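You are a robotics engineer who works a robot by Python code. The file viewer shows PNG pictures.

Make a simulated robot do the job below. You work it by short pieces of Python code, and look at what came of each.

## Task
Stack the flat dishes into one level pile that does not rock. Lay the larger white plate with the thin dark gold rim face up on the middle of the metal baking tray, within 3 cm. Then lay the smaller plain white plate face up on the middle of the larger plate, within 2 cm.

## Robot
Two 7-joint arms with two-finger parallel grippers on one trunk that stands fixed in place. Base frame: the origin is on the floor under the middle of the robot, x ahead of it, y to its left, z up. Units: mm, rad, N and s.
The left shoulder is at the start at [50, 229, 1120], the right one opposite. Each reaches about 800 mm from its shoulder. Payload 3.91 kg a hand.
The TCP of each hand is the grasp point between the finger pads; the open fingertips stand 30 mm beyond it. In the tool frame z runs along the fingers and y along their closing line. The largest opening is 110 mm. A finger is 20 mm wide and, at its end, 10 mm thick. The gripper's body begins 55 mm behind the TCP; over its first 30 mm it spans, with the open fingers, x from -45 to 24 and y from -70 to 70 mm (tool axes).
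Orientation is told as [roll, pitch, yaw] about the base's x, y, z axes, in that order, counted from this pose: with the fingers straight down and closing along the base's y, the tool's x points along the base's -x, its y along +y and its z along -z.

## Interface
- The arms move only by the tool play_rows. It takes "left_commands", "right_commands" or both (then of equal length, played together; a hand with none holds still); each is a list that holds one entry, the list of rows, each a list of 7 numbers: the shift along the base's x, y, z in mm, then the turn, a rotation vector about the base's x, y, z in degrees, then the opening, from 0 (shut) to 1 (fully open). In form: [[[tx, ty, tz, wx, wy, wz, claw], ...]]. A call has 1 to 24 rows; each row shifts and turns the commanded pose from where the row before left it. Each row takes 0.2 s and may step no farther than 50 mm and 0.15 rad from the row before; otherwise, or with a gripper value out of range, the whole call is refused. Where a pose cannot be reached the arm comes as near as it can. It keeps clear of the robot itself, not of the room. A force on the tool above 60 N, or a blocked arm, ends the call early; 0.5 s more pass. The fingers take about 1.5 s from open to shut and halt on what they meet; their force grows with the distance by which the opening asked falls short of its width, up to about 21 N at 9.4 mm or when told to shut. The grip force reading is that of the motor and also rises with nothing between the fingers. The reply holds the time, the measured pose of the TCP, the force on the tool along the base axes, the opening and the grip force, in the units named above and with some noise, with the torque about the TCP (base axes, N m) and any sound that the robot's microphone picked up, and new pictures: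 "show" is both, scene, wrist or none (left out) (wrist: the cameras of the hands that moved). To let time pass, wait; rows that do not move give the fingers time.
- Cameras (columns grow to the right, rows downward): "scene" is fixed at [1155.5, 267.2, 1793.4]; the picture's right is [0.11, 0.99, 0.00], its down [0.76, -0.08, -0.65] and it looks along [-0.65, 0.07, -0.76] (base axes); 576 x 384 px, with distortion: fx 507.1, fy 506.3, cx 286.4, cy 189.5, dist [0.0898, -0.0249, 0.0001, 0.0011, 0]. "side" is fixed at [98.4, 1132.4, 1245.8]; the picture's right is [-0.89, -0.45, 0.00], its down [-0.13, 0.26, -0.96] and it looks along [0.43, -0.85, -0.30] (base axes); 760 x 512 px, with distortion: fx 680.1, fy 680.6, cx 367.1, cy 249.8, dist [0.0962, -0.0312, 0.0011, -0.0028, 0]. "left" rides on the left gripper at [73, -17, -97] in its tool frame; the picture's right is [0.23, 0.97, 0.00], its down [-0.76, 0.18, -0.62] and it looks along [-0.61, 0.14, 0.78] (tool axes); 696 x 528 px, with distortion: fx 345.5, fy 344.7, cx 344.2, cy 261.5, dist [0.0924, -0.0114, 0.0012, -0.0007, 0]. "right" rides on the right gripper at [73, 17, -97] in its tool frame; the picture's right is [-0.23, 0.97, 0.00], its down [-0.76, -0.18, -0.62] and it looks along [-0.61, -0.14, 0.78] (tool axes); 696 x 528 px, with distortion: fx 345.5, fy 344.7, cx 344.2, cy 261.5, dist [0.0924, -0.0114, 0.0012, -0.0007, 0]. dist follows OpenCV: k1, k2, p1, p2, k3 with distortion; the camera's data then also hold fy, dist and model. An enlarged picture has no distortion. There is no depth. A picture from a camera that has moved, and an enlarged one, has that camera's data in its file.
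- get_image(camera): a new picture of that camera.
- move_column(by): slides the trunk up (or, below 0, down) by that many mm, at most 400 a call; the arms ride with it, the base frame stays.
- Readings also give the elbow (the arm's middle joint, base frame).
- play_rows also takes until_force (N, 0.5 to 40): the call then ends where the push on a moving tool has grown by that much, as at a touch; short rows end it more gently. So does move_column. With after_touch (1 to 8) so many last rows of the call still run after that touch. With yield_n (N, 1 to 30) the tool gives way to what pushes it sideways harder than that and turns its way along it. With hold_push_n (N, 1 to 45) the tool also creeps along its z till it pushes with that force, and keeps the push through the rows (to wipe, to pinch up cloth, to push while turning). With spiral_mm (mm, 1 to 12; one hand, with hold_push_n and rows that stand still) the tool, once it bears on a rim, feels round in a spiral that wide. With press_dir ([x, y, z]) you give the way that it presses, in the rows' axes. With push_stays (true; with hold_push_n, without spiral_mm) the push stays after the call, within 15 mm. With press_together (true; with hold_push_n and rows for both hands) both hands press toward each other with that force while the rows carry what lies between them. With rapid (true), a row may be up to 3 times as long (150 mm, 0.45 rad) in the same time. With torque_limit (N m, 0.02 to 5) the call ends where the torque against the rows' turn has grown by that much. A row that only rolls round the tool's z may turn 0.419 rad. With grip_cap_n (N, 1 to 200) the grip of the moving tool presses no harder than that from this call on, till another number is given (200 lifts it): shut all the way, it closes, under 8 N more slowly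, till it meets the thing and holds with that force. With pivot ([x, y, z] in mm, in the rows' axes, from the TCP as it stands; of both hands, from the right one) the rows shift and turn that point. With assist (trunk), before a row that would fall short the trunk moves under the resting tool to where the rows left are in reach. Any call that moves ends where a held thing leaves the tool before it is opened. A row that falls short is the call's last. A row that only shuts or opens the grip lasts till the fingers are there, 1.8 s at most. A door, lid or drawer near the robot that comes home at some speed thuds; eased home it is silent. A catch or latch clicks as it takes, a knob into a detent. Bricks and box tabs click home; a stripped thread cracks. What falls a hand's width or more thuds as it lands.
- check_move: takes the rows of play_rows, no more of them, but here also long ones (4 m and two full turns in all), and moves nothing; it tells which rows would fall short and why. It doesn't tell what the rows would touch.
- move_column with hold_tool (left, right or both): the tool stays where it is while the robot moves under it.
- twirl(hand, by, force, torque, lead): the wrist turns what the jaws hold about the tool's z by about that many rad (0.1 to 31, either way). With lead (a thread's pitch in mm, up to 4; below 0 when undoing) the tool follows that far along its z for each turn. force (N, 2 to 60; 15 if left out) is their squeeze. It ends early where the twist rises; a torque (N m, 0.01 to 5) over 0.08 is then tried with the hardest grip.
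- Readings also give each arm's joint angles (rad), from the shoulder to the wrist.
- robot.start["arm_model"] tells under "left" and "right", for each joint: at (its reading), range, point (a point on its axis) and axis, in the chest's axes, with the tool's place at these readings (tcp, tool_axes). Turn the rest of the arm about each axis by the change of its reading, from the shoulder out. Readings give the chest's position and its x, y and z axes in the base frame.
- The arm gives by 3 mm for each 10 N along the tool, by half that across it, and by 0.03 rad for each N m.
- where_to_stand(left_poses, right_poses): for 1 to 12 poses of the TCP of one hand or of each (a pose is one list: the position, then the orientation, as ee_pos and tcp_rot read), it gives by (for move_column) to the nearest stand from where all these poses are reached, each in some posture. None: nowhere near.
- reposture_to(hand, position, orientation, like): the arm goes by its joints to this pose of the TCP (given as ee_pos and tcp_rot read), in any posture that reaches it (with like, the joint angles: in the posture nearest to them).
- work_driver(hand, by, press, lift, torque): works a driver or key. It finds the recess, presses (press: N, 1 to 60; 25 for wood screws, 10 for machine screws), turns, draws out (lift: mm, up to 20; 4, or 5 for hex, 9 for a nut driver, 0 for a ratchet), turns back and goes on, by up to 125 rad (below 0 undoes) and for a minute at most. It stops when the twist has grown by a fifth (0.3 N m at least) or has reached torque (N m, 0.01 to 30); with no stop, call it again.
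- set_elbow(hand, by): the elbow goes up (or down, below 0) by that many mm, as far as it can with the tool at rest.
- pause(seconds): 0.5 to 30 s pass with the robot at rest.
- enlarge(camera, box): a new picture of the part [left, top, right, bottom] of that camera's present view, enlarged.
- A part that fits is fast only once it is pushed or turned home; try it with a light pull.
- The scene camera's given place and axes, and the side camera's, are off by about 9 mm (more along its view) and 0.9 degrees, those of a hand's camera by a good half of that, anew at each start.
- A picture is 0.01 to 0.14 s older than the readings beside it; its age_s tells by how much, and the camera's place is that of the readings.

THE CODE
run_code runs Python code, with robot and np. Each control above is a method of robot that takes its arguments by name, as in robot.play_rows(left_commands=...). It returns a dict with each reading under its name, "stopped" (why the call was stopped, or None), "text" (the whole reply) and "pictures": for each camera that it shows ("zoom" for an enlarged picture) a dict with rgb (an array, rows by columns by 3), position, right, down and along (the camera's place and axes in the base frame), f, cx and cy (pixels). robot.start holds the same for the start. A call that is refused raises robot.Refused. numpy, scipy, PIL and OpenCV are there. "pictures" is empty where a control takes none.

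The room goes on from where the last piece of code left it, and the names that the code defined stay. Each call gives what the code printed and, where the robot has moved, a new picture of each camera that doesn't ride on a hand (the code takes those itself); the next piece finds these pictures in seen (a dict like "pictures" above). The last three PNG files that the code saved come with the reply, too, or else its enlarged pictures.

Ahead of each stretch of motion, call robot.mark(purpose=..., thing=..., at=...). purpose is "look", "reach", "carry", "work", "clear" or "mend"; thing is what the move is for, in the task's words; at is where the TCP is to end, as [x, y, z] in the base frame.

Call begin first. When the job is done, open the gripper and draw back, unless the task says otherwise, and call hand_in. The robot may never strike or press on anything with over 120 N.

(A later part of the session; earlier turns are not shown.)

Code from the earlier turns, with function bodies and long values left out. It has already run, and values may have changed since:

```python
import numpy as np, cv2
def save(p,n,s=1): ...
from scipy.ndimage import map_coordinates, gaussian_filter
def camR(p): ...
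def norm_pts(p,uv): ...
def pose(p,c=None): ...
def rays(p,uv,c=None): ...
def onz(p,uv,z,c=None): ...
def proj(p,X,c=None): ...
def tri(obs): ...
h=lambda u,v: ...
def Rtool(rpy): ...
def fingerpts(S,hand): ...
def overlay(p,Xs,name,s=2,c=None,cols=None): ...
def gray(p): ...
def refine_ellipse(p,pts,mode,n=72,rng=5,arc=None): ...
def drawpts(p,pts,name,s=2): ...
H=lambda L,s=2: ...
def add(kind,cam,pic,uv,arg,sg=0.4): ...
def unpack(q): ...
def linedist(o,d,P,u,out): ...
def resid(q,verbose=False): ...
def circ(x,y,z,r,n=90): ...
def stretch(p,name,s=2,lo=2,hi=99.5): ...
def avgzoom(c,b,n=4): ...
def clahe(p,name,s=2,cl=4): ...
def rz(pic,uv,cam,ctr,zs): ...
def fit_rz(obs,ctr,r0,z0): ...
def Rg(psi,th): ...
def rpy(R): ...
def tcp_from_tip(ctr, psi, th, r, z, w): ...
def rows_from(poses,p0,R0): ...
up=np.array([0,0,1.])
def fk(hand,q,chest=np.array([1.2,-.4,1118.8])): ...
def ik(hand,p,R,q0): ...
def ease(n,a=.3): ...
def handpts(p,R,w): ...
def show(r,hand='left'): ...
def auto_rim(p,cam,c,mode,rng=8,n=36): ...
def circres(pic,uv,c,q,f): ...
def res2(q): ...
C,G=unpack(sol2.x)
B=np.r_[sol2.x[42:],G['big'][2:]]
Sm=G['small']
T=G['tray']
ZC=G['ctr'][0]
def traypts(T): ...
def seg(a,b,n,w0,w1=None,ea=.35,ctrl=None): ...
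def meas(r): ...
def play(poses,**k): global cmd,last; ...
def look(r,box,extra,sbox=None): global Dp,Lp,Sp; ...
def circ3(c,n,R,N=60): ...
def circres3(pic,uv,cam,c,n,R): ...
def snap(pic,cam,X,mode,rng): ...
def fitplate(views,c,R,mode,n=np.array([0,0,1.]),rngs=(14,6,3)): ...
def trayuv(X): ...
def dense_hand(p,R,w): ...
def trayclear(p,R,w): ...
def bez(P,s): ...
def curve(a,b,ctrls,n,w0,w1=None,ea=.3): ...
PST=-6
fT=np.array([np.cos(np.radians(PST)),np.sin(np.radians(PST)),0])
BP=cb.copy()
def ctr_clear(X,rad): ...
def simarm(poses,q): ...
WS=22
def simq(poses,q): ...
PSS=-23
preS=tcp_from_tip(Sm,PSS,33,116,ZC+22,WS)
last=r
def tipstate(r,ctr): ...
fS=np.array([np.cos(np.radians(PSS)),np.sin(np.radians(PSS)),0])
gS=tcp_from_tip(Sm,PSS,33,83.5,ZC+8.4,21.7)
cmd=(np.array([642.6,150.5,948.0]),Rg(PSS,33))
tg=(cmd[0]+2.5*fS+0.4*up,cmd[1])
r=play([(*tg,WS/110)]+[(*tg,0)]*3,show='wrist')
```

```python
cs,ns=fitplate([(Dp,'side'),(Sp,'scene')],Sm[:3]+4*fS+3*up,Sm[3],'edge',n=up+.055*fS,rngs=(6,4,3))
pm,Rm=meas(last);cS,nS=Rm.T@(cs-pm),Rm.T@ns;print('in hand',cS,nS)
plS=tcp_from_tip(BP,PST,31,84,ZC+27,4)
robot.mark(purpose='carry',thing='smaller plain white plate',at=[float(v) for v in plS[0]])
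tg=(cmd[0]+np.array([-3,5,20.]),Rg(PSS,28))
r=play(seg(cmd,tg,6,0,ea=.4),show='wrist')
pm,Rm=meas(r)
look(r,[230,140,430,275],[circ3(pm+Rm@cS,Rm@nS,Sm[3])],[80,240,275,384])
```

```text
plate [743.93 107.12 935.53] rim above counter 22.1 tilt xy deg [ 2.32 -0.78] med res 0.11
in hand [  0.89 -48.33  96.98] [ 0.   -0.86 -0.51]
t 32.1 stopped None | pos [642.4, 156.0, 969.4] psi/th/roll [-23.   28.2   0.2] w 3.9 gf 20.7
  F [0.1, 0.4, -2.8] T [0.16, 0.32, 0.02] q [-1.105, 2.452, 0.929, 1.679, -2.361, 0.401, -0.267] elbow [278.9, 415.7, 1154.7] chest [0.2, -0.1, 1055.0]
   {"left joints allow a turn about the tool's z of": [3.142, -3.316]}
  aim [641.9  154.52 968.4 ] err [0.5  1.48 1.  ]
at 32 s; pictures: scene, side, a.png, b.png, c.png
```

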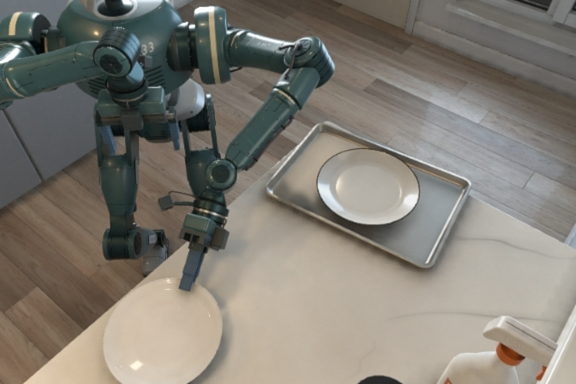

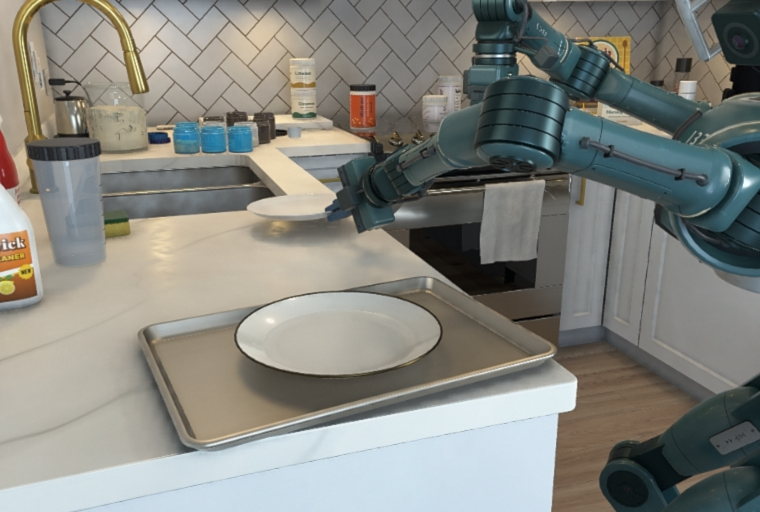

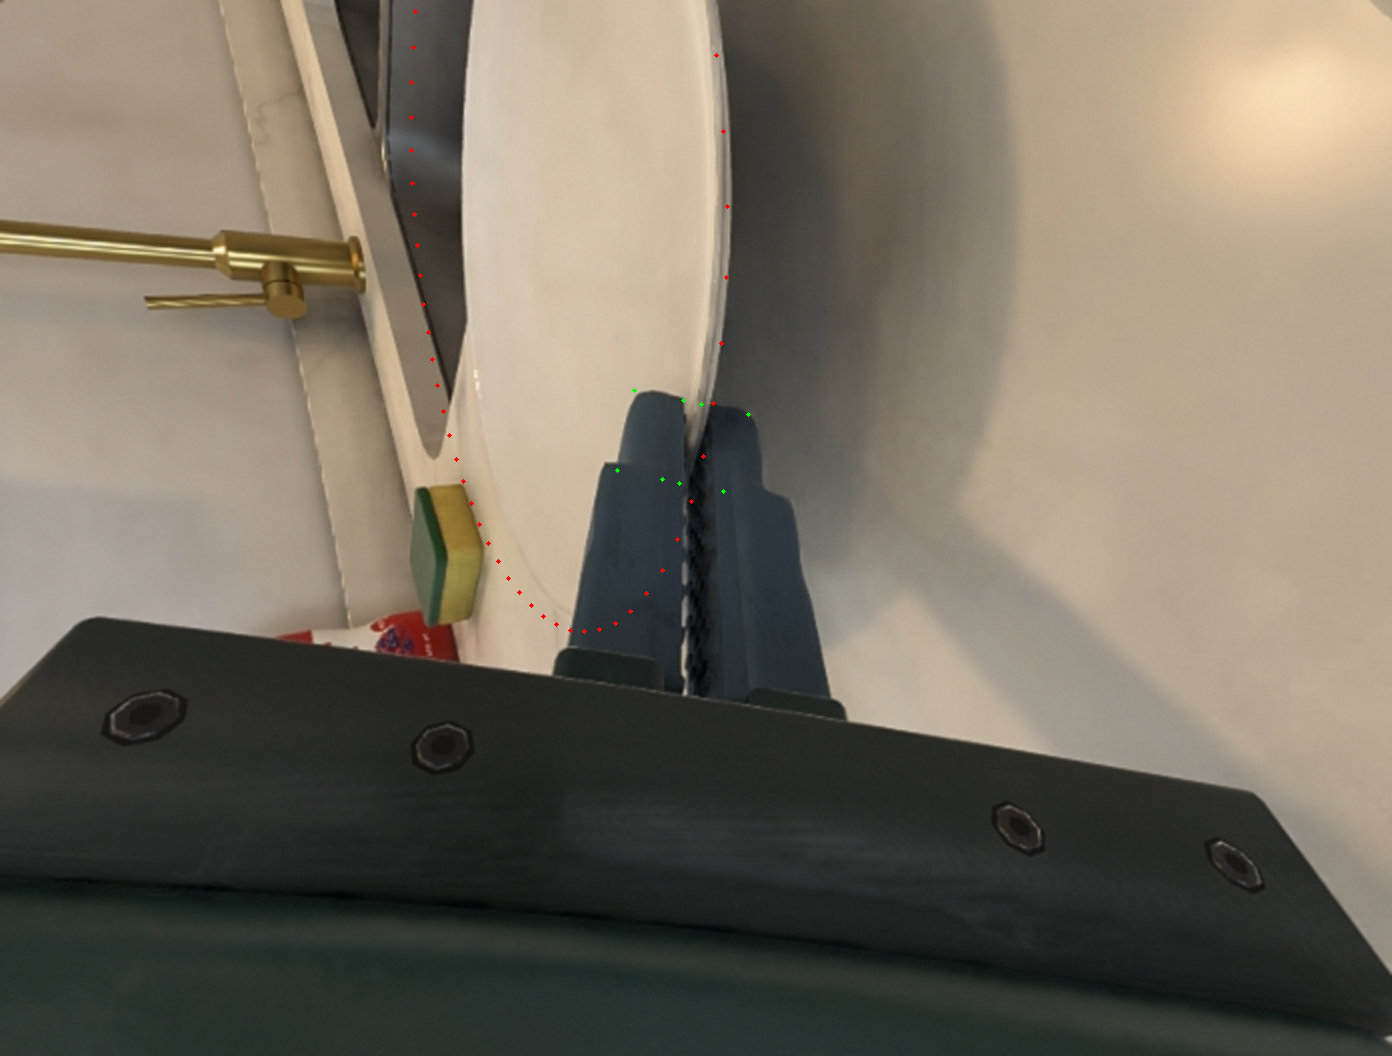

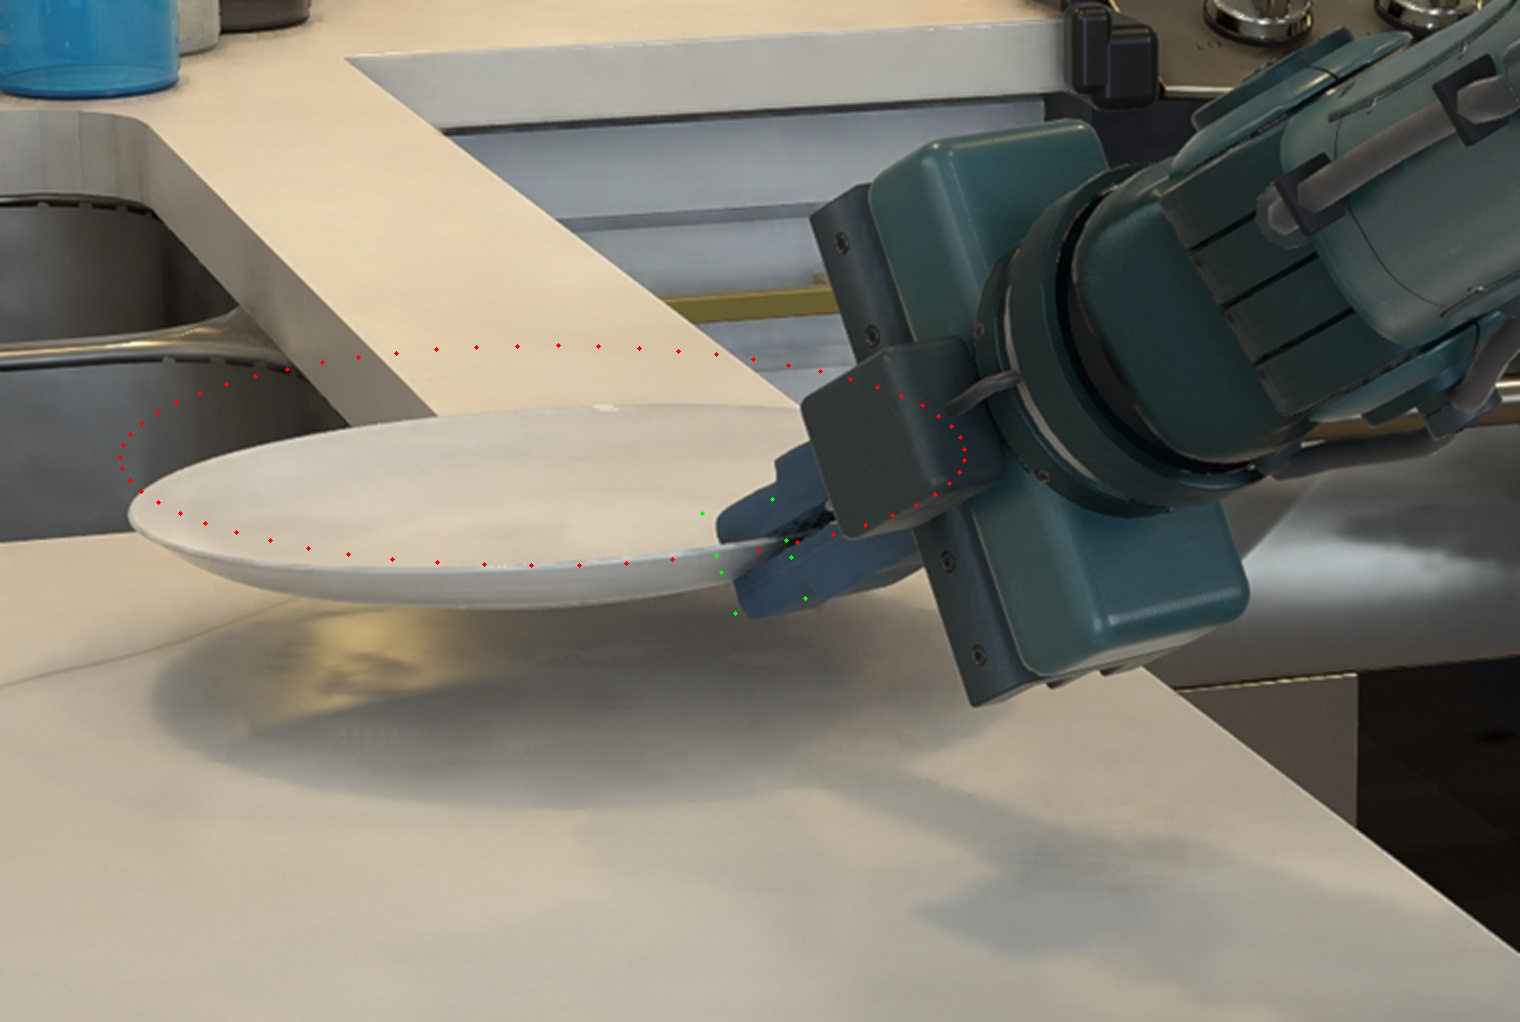

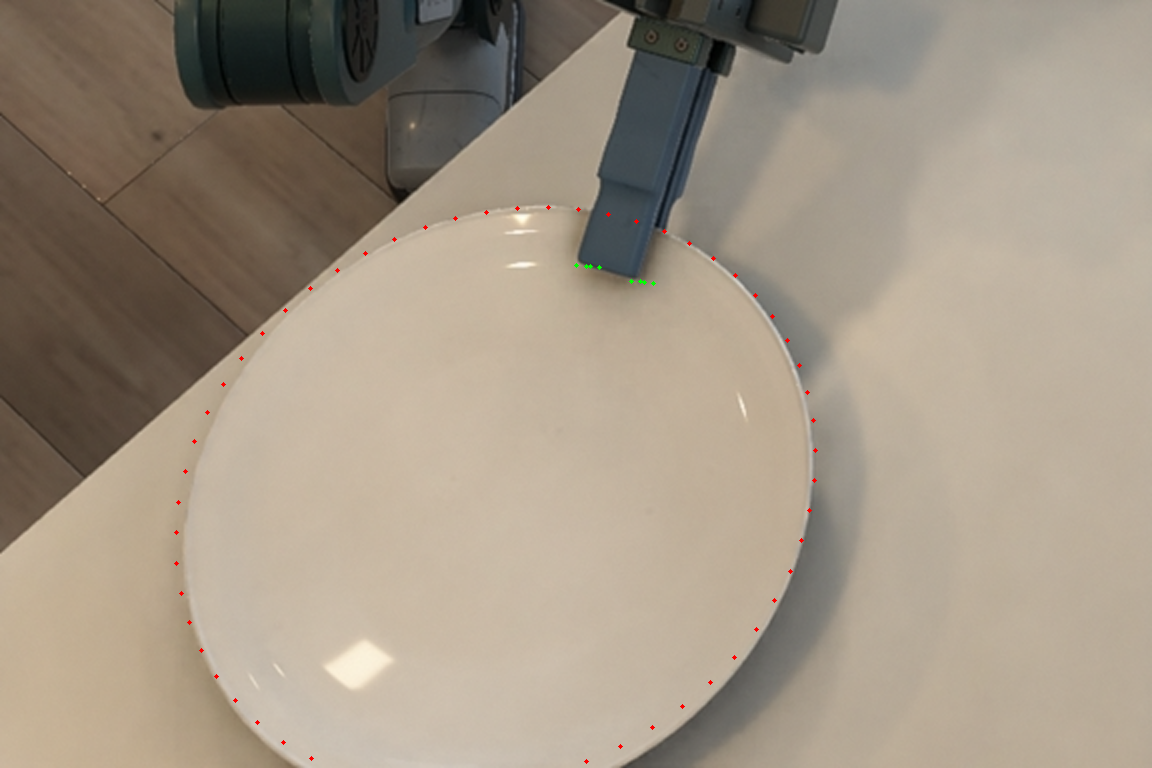

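```python
cs,ns=fitplate([(Dp,'side'),(Sp,'scene')],pm+Rm@cS-7.5*up,Sm[3],'edge',n=up+.035*fS,rngs=(7,4,3))
cS,nS=Rm.T@(cs-pm),Rm.T@ns;print('in hand',cS,nS,'level at th',np.degrees(np.arctan2(-nS[2],-nS[1])))
def faredge(p,rows=(40,60,80,100),lo=215,hi=262):
    g=gaussian_filter(gray(p),1);o=[]
    for v in rows:
        d=np.abs(np.gradient(g[v,lo:hi]));i=int(np.clip(np.argmax(d),1,len(d)-2));o.append(lo+i+.5*(d[i-1]-d[i+1])/(d[i-1]-2*d[i]+d[i+1]))
    return np.array(o)
g_=robot.get_image(camera='left');print(last['t'],faredge(Lp),g_.get('t'),g_['text'][:80],faredge(g_['pictures']['left']))
overlay(Dp,[circ3(cs,ns,Sm[3])],'a.png',c=C['side'])
```

```text
plate [741.46 111.93 957.6 ] rim above counter 44.1 tilt xy deg [ 2.82 -1.09] med res 0.09
in hand [  1.99 -40.88 101.09] [ 0.   -0.9  -0.43] level at th 25.21219689083399
32.1 [232.33 231.21 230.58 230.56] None taken [232.32 231.21 230.58 230.56]
at 32 s; pictures: a.png
```

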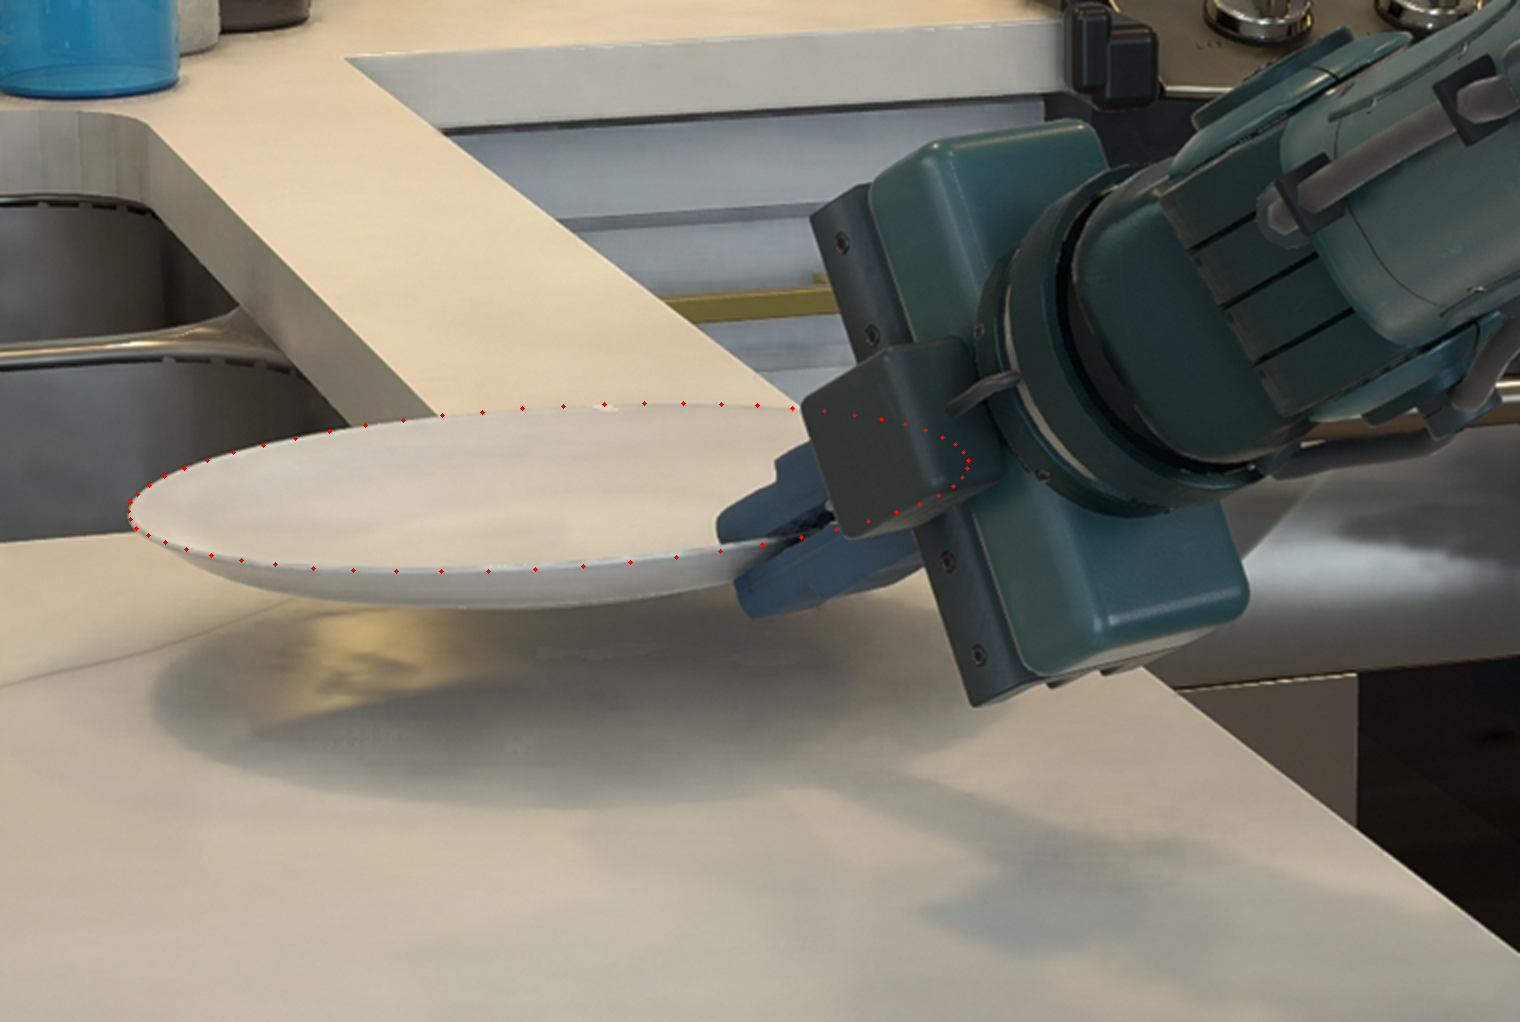

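```python
ZB=BP[2]-24
bigtop=lambda r:np.where(r<=113.5,np.interp(r,[0,66,83,108,113.5],[5,6,10.5,24,25]),-4)+ZB
sr=[0,55,62,69,75.5,81.5,86.8,90,93.5,96,98.5,99.5];sz=[0,0,2,4,6,8,10,12,14,16,18,19.5]
def smallpts(c,n): return np.vstack([circ3(c+(z-19.5)*n,n,r_,48) for r_,z in zip(sr,sz)])
def gap_big(X): return (X[:,2]-bigtop(np.linalg.norm(X[:,:2]-BP[:2],axis=1))).min().round(1)
Rh=Rg(PST,28);ph=np.r_[BP[:2],ZB+5+19.5+24]-Rh@cS;hov=(ph,Rh);print(ph)
poses=curve(cmd,hov,[cmd[0]+np.array([-60,100,35.]),ph+np.array([35,-45,45.])],24,0,ea=.33)
for p,R,w in poses:
    X=smallpts(p+R@cS,R@nS);u,v,z=trayuv(X);d=np.maximum(np.abs(u)-T[4],np.abs(v)-T[5])
    print(p[2].round(),gap_big(X),(np.hypot(d,np.maximum(z,0))-3).min().round(),trayclear(p,R,4),end=' | ')
print()
r=play(poses,show='wrist');pm,Rm=meas(r)
look(r,[200,210,560,440],[circ3(pm+Rm@cS,Rm@nS,Sm[3]),circ(*BP,B[3],40)],[285,115,455,245])
```

```text
[327.6  545.56 977.45]
969.0 21.9 267.0 141.5 | 971.0 23.5 262.0 136.8 | 973.0 26.0 254.0 129.0 | 976.0 29.2 241.0 118.0 | 980.0 32.8 225.0 104.3 | 984.0 36.7 206.0 88.7 | 988.0 40.7 183.0 73.0 | 992.0 44.6 156.0 60.8 | 995.0 48.0 129.0 49.1 | 998.0 50.9 104.0 40.8 | 1000.0 53.2 81.0 43.9 | 1002.0 55.0 64.0 54.1 | 1003.0 56.1 52.0 46.9 | 1004.0 41.2 43.0 49.8 | 1004.0 31.9 41.0 65.9 | 1003.0 29.2 38.0 69.4 | 1001.0 25.9 35.0 65.4 | 998.0 22.2 33.0 50.1 | 994.0 21.4 35.0 38.1 | 990.0 22.0 36.0 33.3 | 986.0 23.2 38.0 29.0 | 982.0 23.7 39.0 24.6 | 979.0 21.7 40.0 22.7 | 977.0 20.5 40.0 22.1 | 
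t 37.9 stopped None | pos [327.3, 543.8, 978.3] psi/th/roll [-6.5 28.2  0.5] w 3.9 gf 21.0
  F [0.3, 0.9, -3.2] T [0.03, 0.36, 0.01] q [-0.466, 0.78, 1.25, 2.046, -1.634, 1.344, -1.934] elbow [-37.5, 459.6, 866.8] chest [0.1, 0.1, 1055.1]
   {"left joints allow a turn about the tool's z of": [1.047, -4.887]}
  aim [327.6  545.56 977.45] err [-0.3  -1.76  0.85]
at 38 s; pictures: scene, side, a.png, b.png, c.png
```

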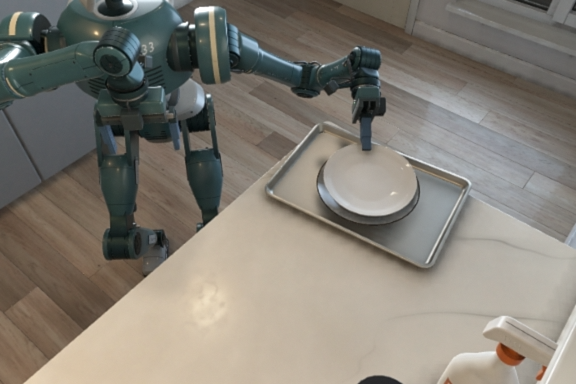

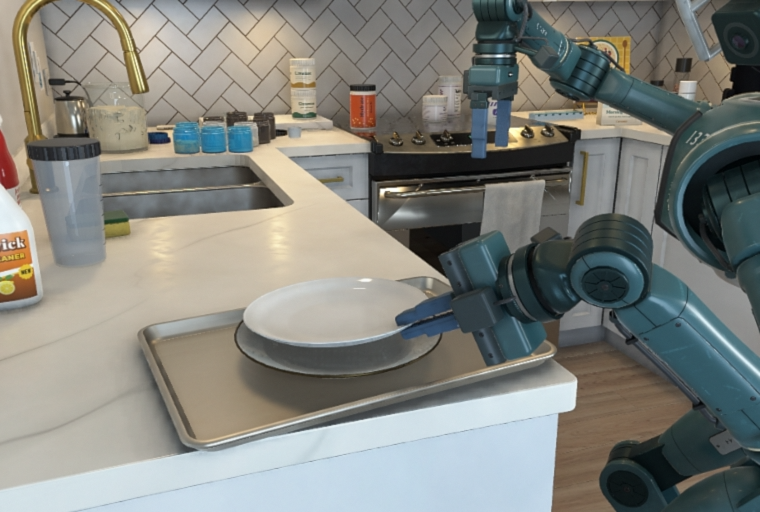

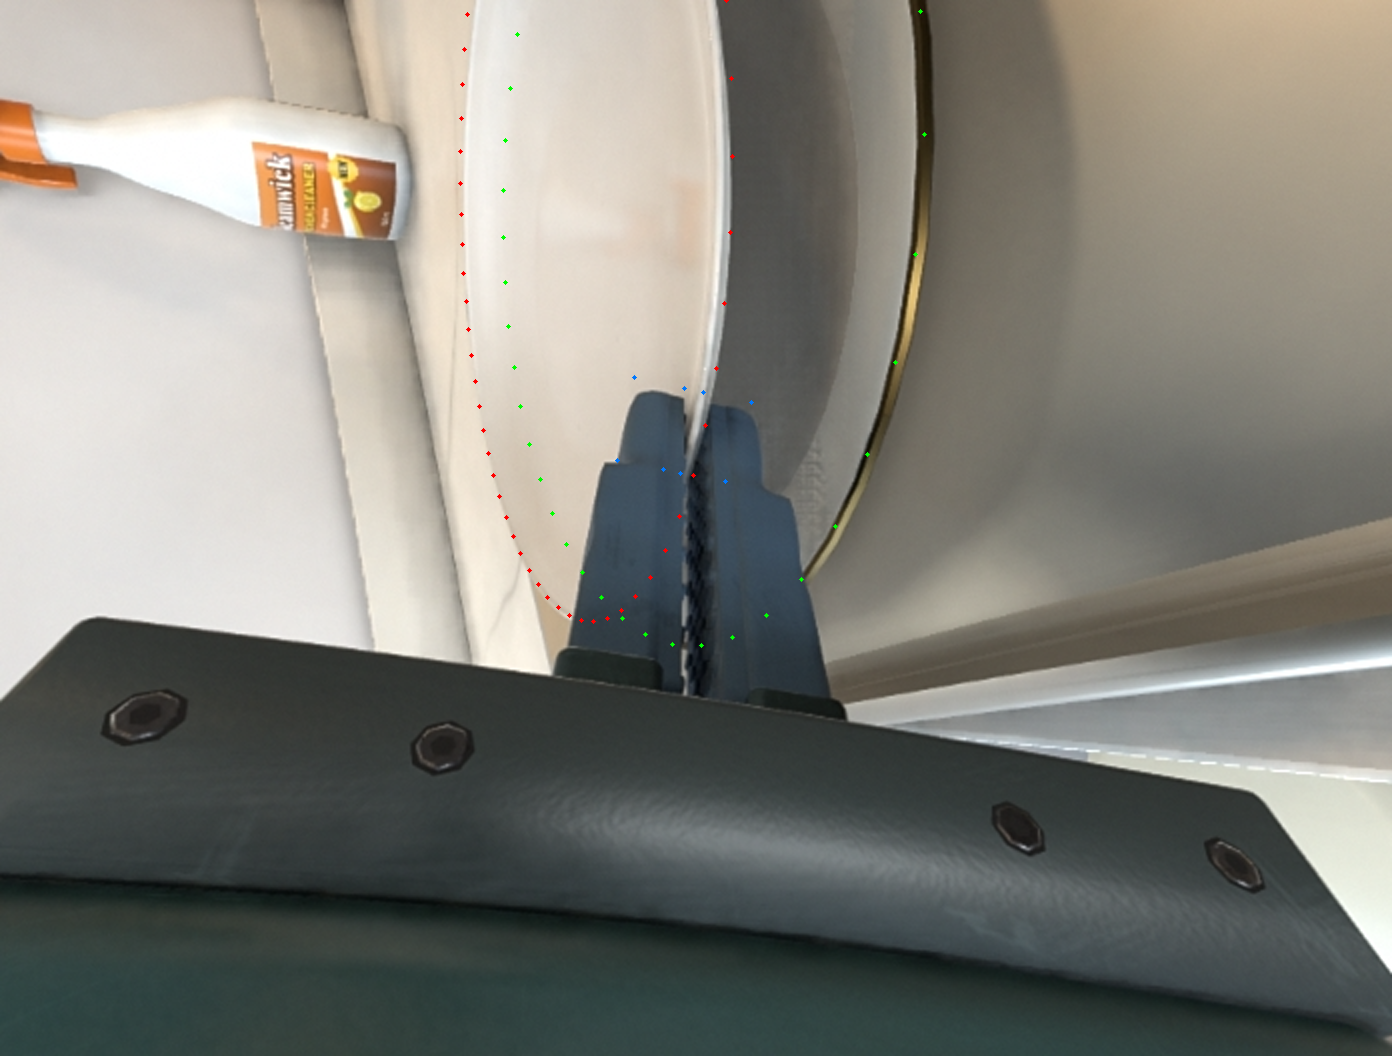

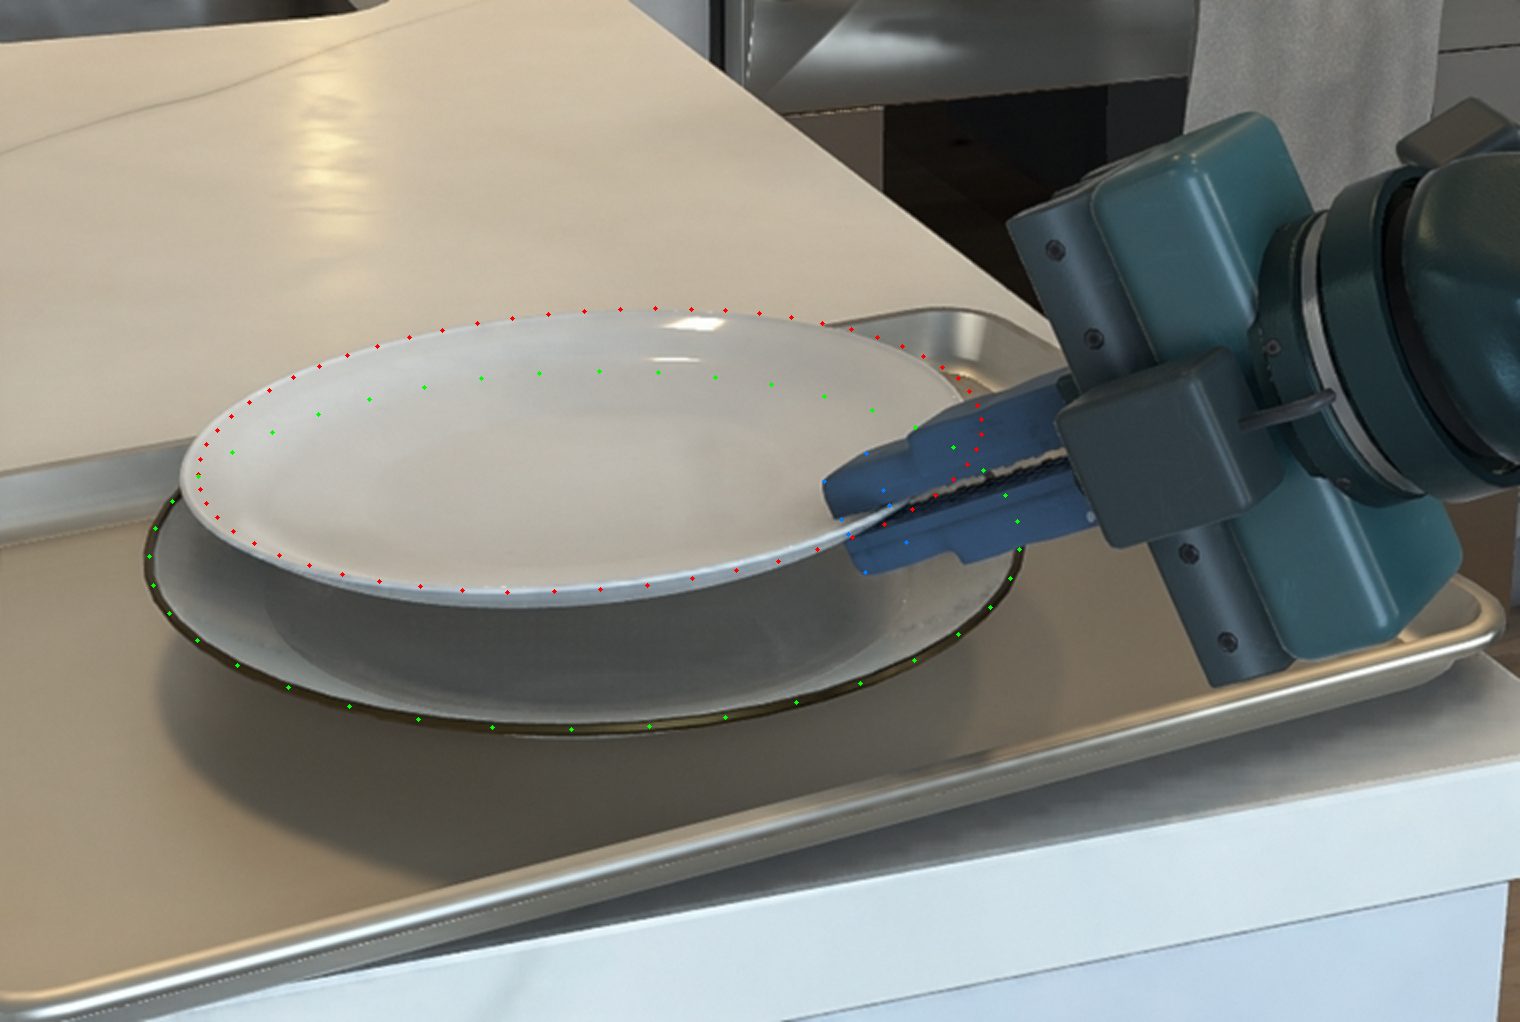

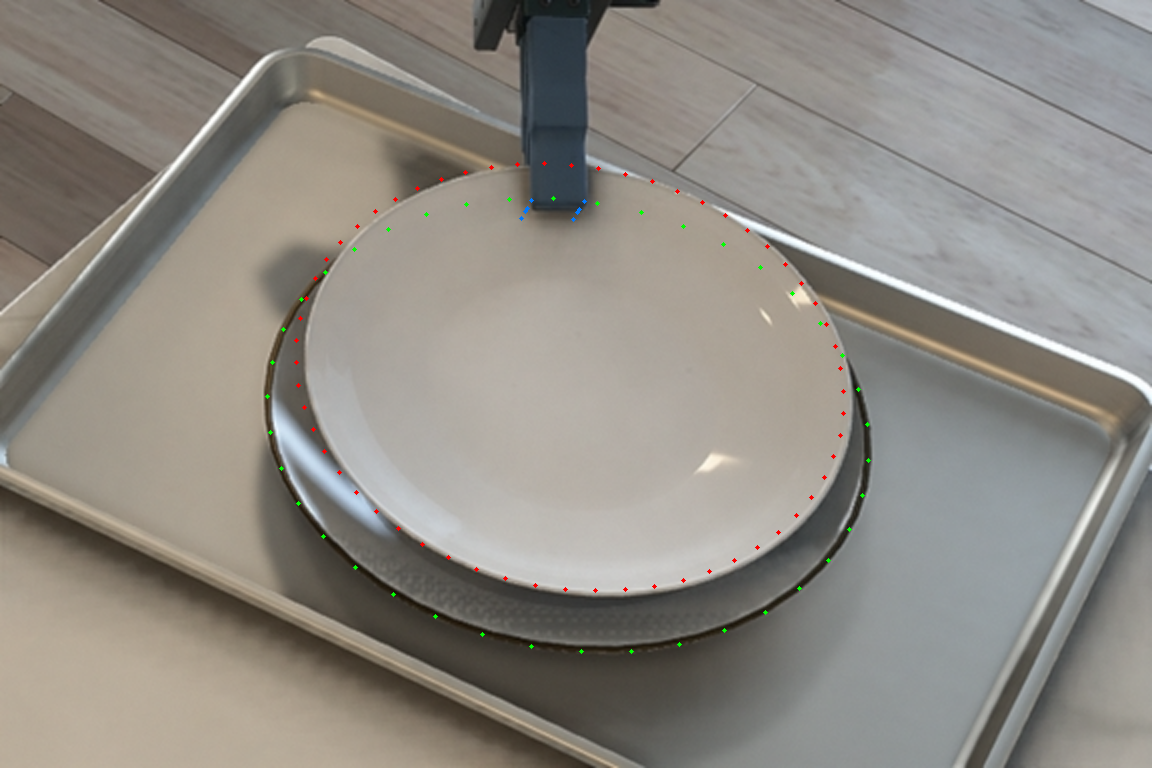

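```python
print(faredge(Lp))
cs,ns=fitplate([(Dp,'side'),(Sp,'scene')],pm+Rm@cS+[3,3,0],Sm[3],'edge',n=Rm@nS,rngs=(7,4,3))
print('off',cs[:2]-BP[:2])
cC,nC=cmd[1].T@(cs-cmd[0]),cmd[1].T@ns;print(cC,nC)
# where the cameras see the fingertip, against the commanded pose
Xf,e=tri([(Dp,H([(836,519)])[0],C['side']),(Sp,H([(586,208)])[0],C['scene'])]);print('tip seen - cmd',Xf-(cmd[0]+cmd[1]@np.array([-10,-1.95,30])),e)
def fing(p,R,w): return p+np.array([[x,w/2+(10 if z>5 else 14),z] for x in(-10,0,10) for z in np.arange(-30,30.1,1.)])@R.T
for th in (29,30,31,32,33,34):
  for back in (0,2):
    R=Rg(PST,th);n_=R@nC;p=np.r_[BP[:2],ZB+60]-R@cC+np.r_[n_[:2],0]*19.5-back*fT;p[2]-=gap_big(smallpts(p+R@cC,n_))
    t=p+R@np.array([0,2,30])
    print(th,back,p,'tip r,z',np.linalg.norm(t[:2]-BP[:2]).round(1),(t[2]-ZB).round(1),'finger gap shut/13/16',[gap_big(fing(p,R,w)) for w in(4,13,16)],trayclear(p,R,14))
```

```text
[233.49 232.25 231.61 231.23]
  plate [437.22 533.09 967.  ] rim above counter 53.5 tilt xy deg [3.47 0.06] med res 0.22
off [1.97 0.84]
[  0.95 -42.58 102.31] [-0.01 -0.91 -0.42]
tip seen - cmd [0.12 0.36 1.49] [np.float64(0.15137299702393783), np.float64(0.15137299702376666)]
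29 0 [327.34 544.68 959.54] tip r,z 83.4 25.7 finger gap shut/13/16 [np.float64(0.7), np.float64(-1.9), np.float64(-3.6)] 8.9
29 2 [325.35 544.89 959.44] tip r,z 85.4 25.6 finger gap shut/13/16 [np.float64(2.1), np.float64(-3.0), np.float64(-4.7)] 10.4
30 0 [327.91 544.62 962.86] tip r,z 83.1 28.6 finger gap shut/13/16 [np.float64(4.2), np.float64(1.2), np.float64(-0.5)] 11.9
30 2 [325.92 544.83 962.26] tip r,z 85.1 28.0 finger gap shut/13/16 [np.float64(4.6), np.float64(-0.5), np.float64(-2.2)] 12.7
31 0 [328.51 544.56 966.48] tip r,z 82.8 31.7 finger gap shut/13/16 [np.float64(7.9), np.float64(4.5), np.float64(2.8)] 15.8
31 2 [326.52 544.77 965.38] tip r,z 84.8 30.6 finger gap shut/13/16 [np.float64(6.5), np.float64(2.4), np.float64(0.7)] 15.8
32 0 [329.14 544.49 969.99] tip r,z 82.4 34.8 finger gap shut/13/16 [np.float64(11.5), np.float64(7.4), np.float64(6.1)] 20.0
32 2 [327.16 544.7  968.89] tip r,z 84.4 33.7 finger gap shut/13/16 [np.float64(10.1), np.float64(5.6), np.float64(3.9)] 19.8
33 0 [329.81 544.42 973.5 ] tip r,z 82.1 37.9 finger gap shut/13/16 [np.float64(15.2), np.float64(11.0), np.float64(9.4)] 24.4
33 2 [327.82 544.63 972.4 ] tip r,z 84.1 36.8 finger gap shut/13/16 [np.float64(13.7), np.float64(8.9), np.float64(7.2)] 24.0
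34 0 [330.51 544.35 976.99] tip r,z 81.7 41.0 finger gap shut/13/16 [np.float64(18.8), np.float64(14.4), np.float64(12.7)] 28.9
34 2 [328.52 544.56 975.89] tip r,z 83.7 39.9 finger gap shut/13/16 [np.float64(17.3), np.float64(12.3), np.float64(10.6)] 28.4
at 38 s; pictures: none, as the robot has not moved
```

```python
tg=(np.array([326.7,544.7,960.5]),Rg(PST,30.7))
r=play(seg(cmd,tg,8,0,ea=.35),until_force=2,show='wrist');tipstate(r,BP);pm,Rm=meas(r)
look(r,[220,240,520,420],[circ(*BP,B[3],40)],[285,115,455,245])
print(faredge(Lp,lo=195))
cs,ns=fitplate([(Dp,'side'),(Sp,'scene')],np.r_[tg[0][:2],pm[2]]+tg[1]@cC,Sm[3],'edge',n=tg[1]@nC,rngs=(4,3))
print('off',cs[:2]-BP[:2],'gap',gap_big(smallpts(cs,ns)),'finger gaps',[gap_big(fing(pm,Rm,w)) for w in(4,13,16)])
```

```text
t 40.1 stopped stopped in row 8 (left hand): the force on the tool changed by as much as was asked; the commanded pose now lies on the row's line, as far along as the tool got | pos [327.2, 542.1, 961.4] psi/th/roll [-6.3 30.1  0.2] w 3.5 gf 21.2
  F [0.1, 1.0, -2.2] T [0.01, 0.2, -0.05] q [-0.482, 0.764, 1.232, 2.051, -1.653, 1.344, -1.944] elbow [-40.5, 458.2, 863.0] chest [0.0, -0.0, 1055.1]
   {"left joints allow a turn about the tool's z of": [1.047, -5.061], 'stopped in row 8 (left hand)': "the force on the tool changed by as much as was asked; the commanded pose now lies on the row's line, as far along as the tool got"}
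  aim [326.7 544.7 960.5] err [ 0.5 -2.6  0.9]
  lower tip r 83.4 z 31.4 outer z 22.7 lateral -1.9
[226.91 225.94 225.49 225.77]
  plate [432.99 532.04 947.11] rim above counter 33.6 tilt xy deg [5.66 0.2 ] med res 0.23
off [-2.25 -0.2 ] gap -1.0 finger gaps [np.float64(2.6), np.float64(-0.6), np.float64(-2.3)]
at 40 s; pictures: scene, side, a.png, b.png, c.png
```

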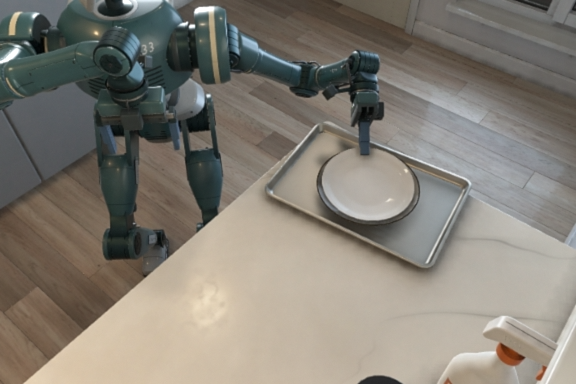

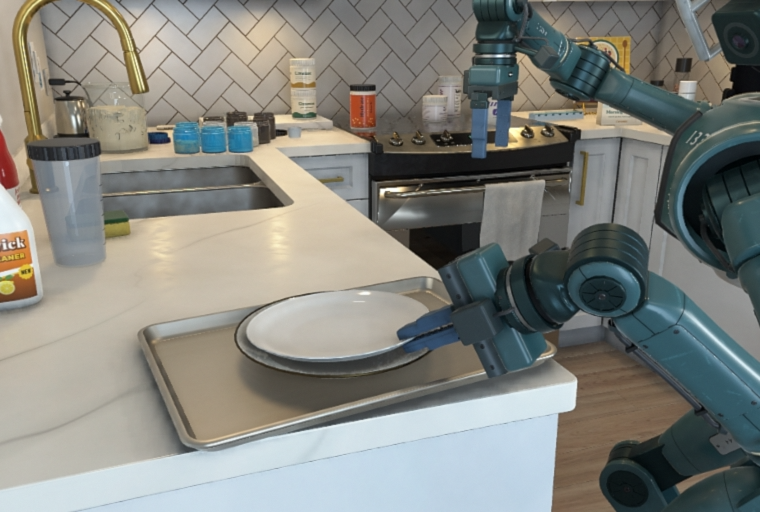

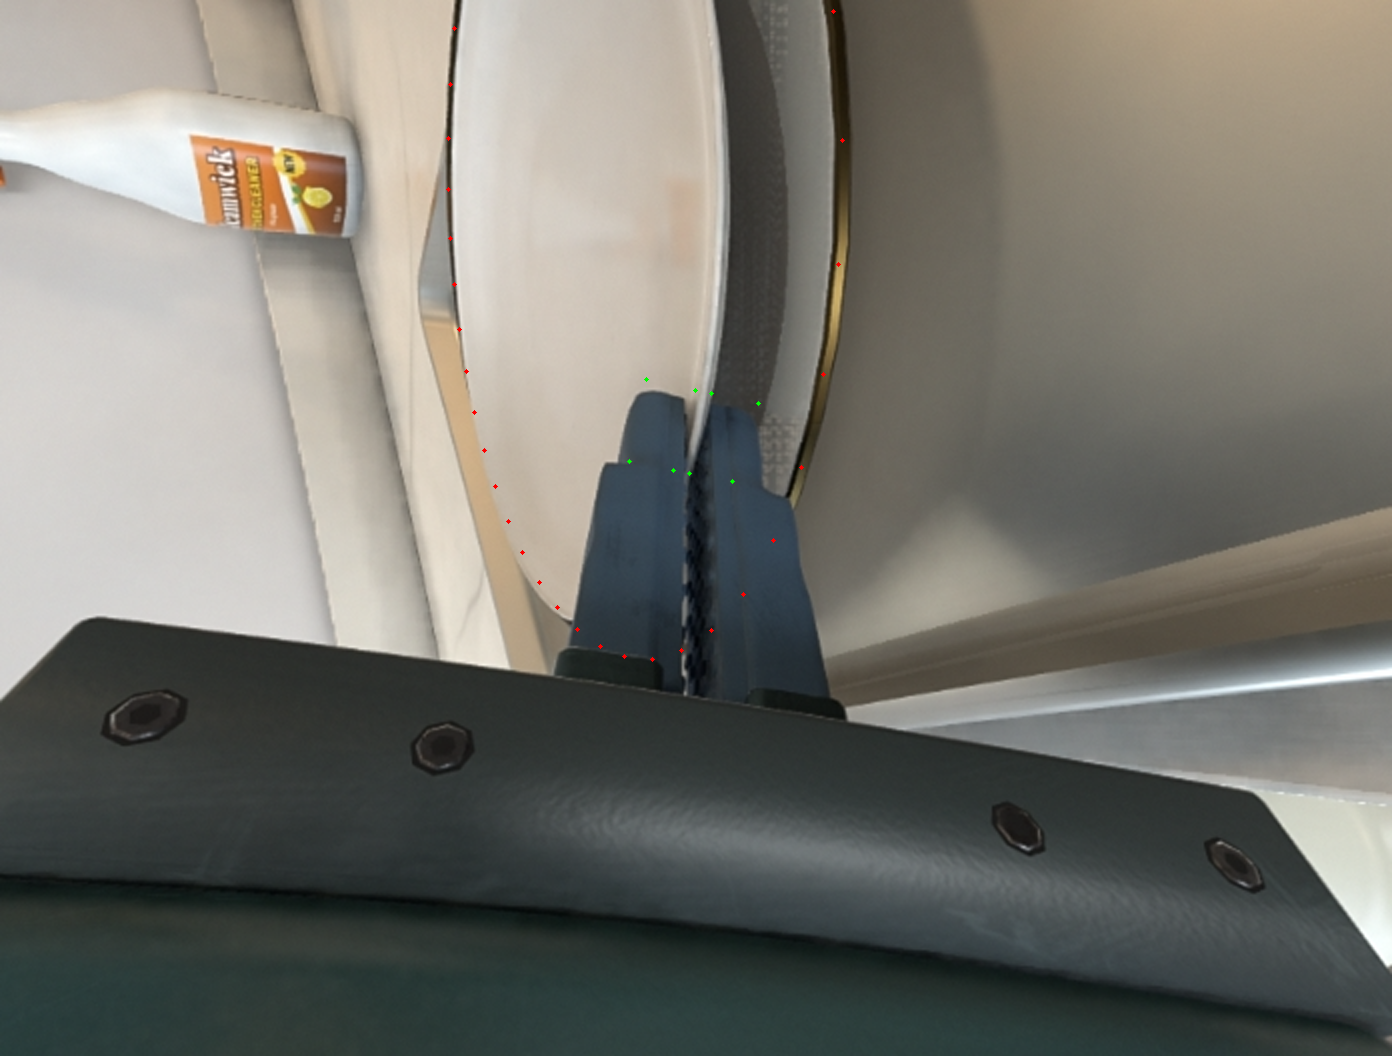

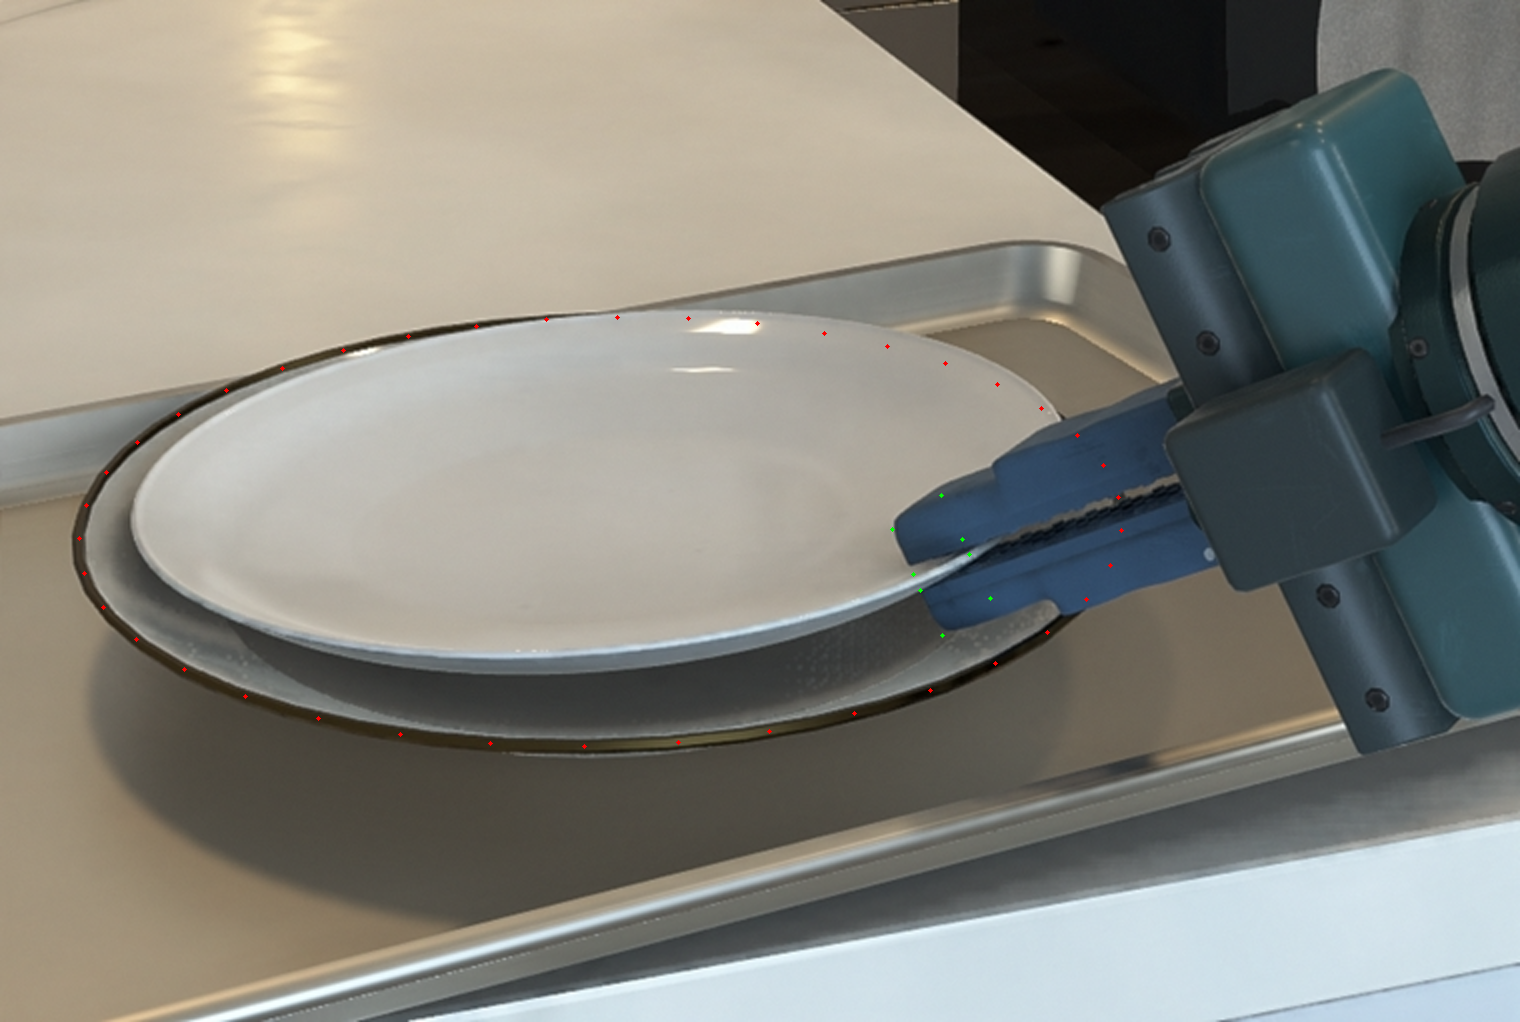

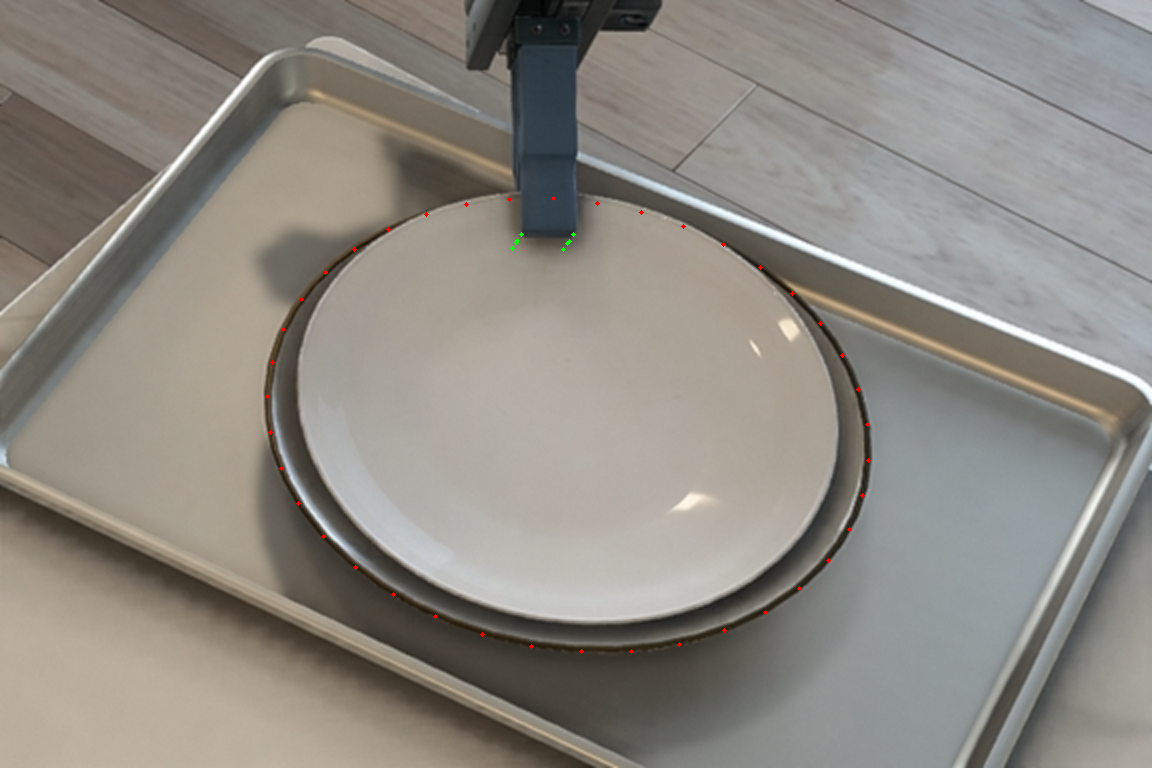

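```python
a=np.radians(28.5);dv=-fT*np.cos(a)+up*np.sin(a)
o1=(cmd[0]+27*dv,cmd[1]);fin=cmd[0]-70*fT+85*up
robot.mark(purpose='clear',thing='smaller plain white plate',at=[float(v) for v in fin])
r=play([(*cmd,13.5/110)]+seg(cmd,o1,7,13.5,ea=.3),show='wrist');tipstate(r,BP)
look(r,[220,240,520,420],[circ(*BP,B[3],40)],[285,115,455,245])
```

```text
t 42.3 stopped None | pos [302.6, 548.3, 975.8] psi/th/roll [-6.4 30.5  0.2] w 13.7 gf 0.0
  F [0.4, -0.2, -0.6] T [0.03, 0.02, 0.03] q [-0.501, 0.754, 1.33, 2.059, -1.604, 1.421, -1.953] elbow [-46.0, 455.8, 868.9] chest [-0.1, -0.1, 1055.1]
   {"left joints allow a turn about the tool's z of": [1.047, -4.887]}
  aim [303.6  544.58 974.28] err [-1.    3.72  1.52]
  lower tip r 111.3 z 41.2 outer z 32.6 lateral 1.2
at 42 s; pictures: scene, side, a.png, b.png, c.png
```

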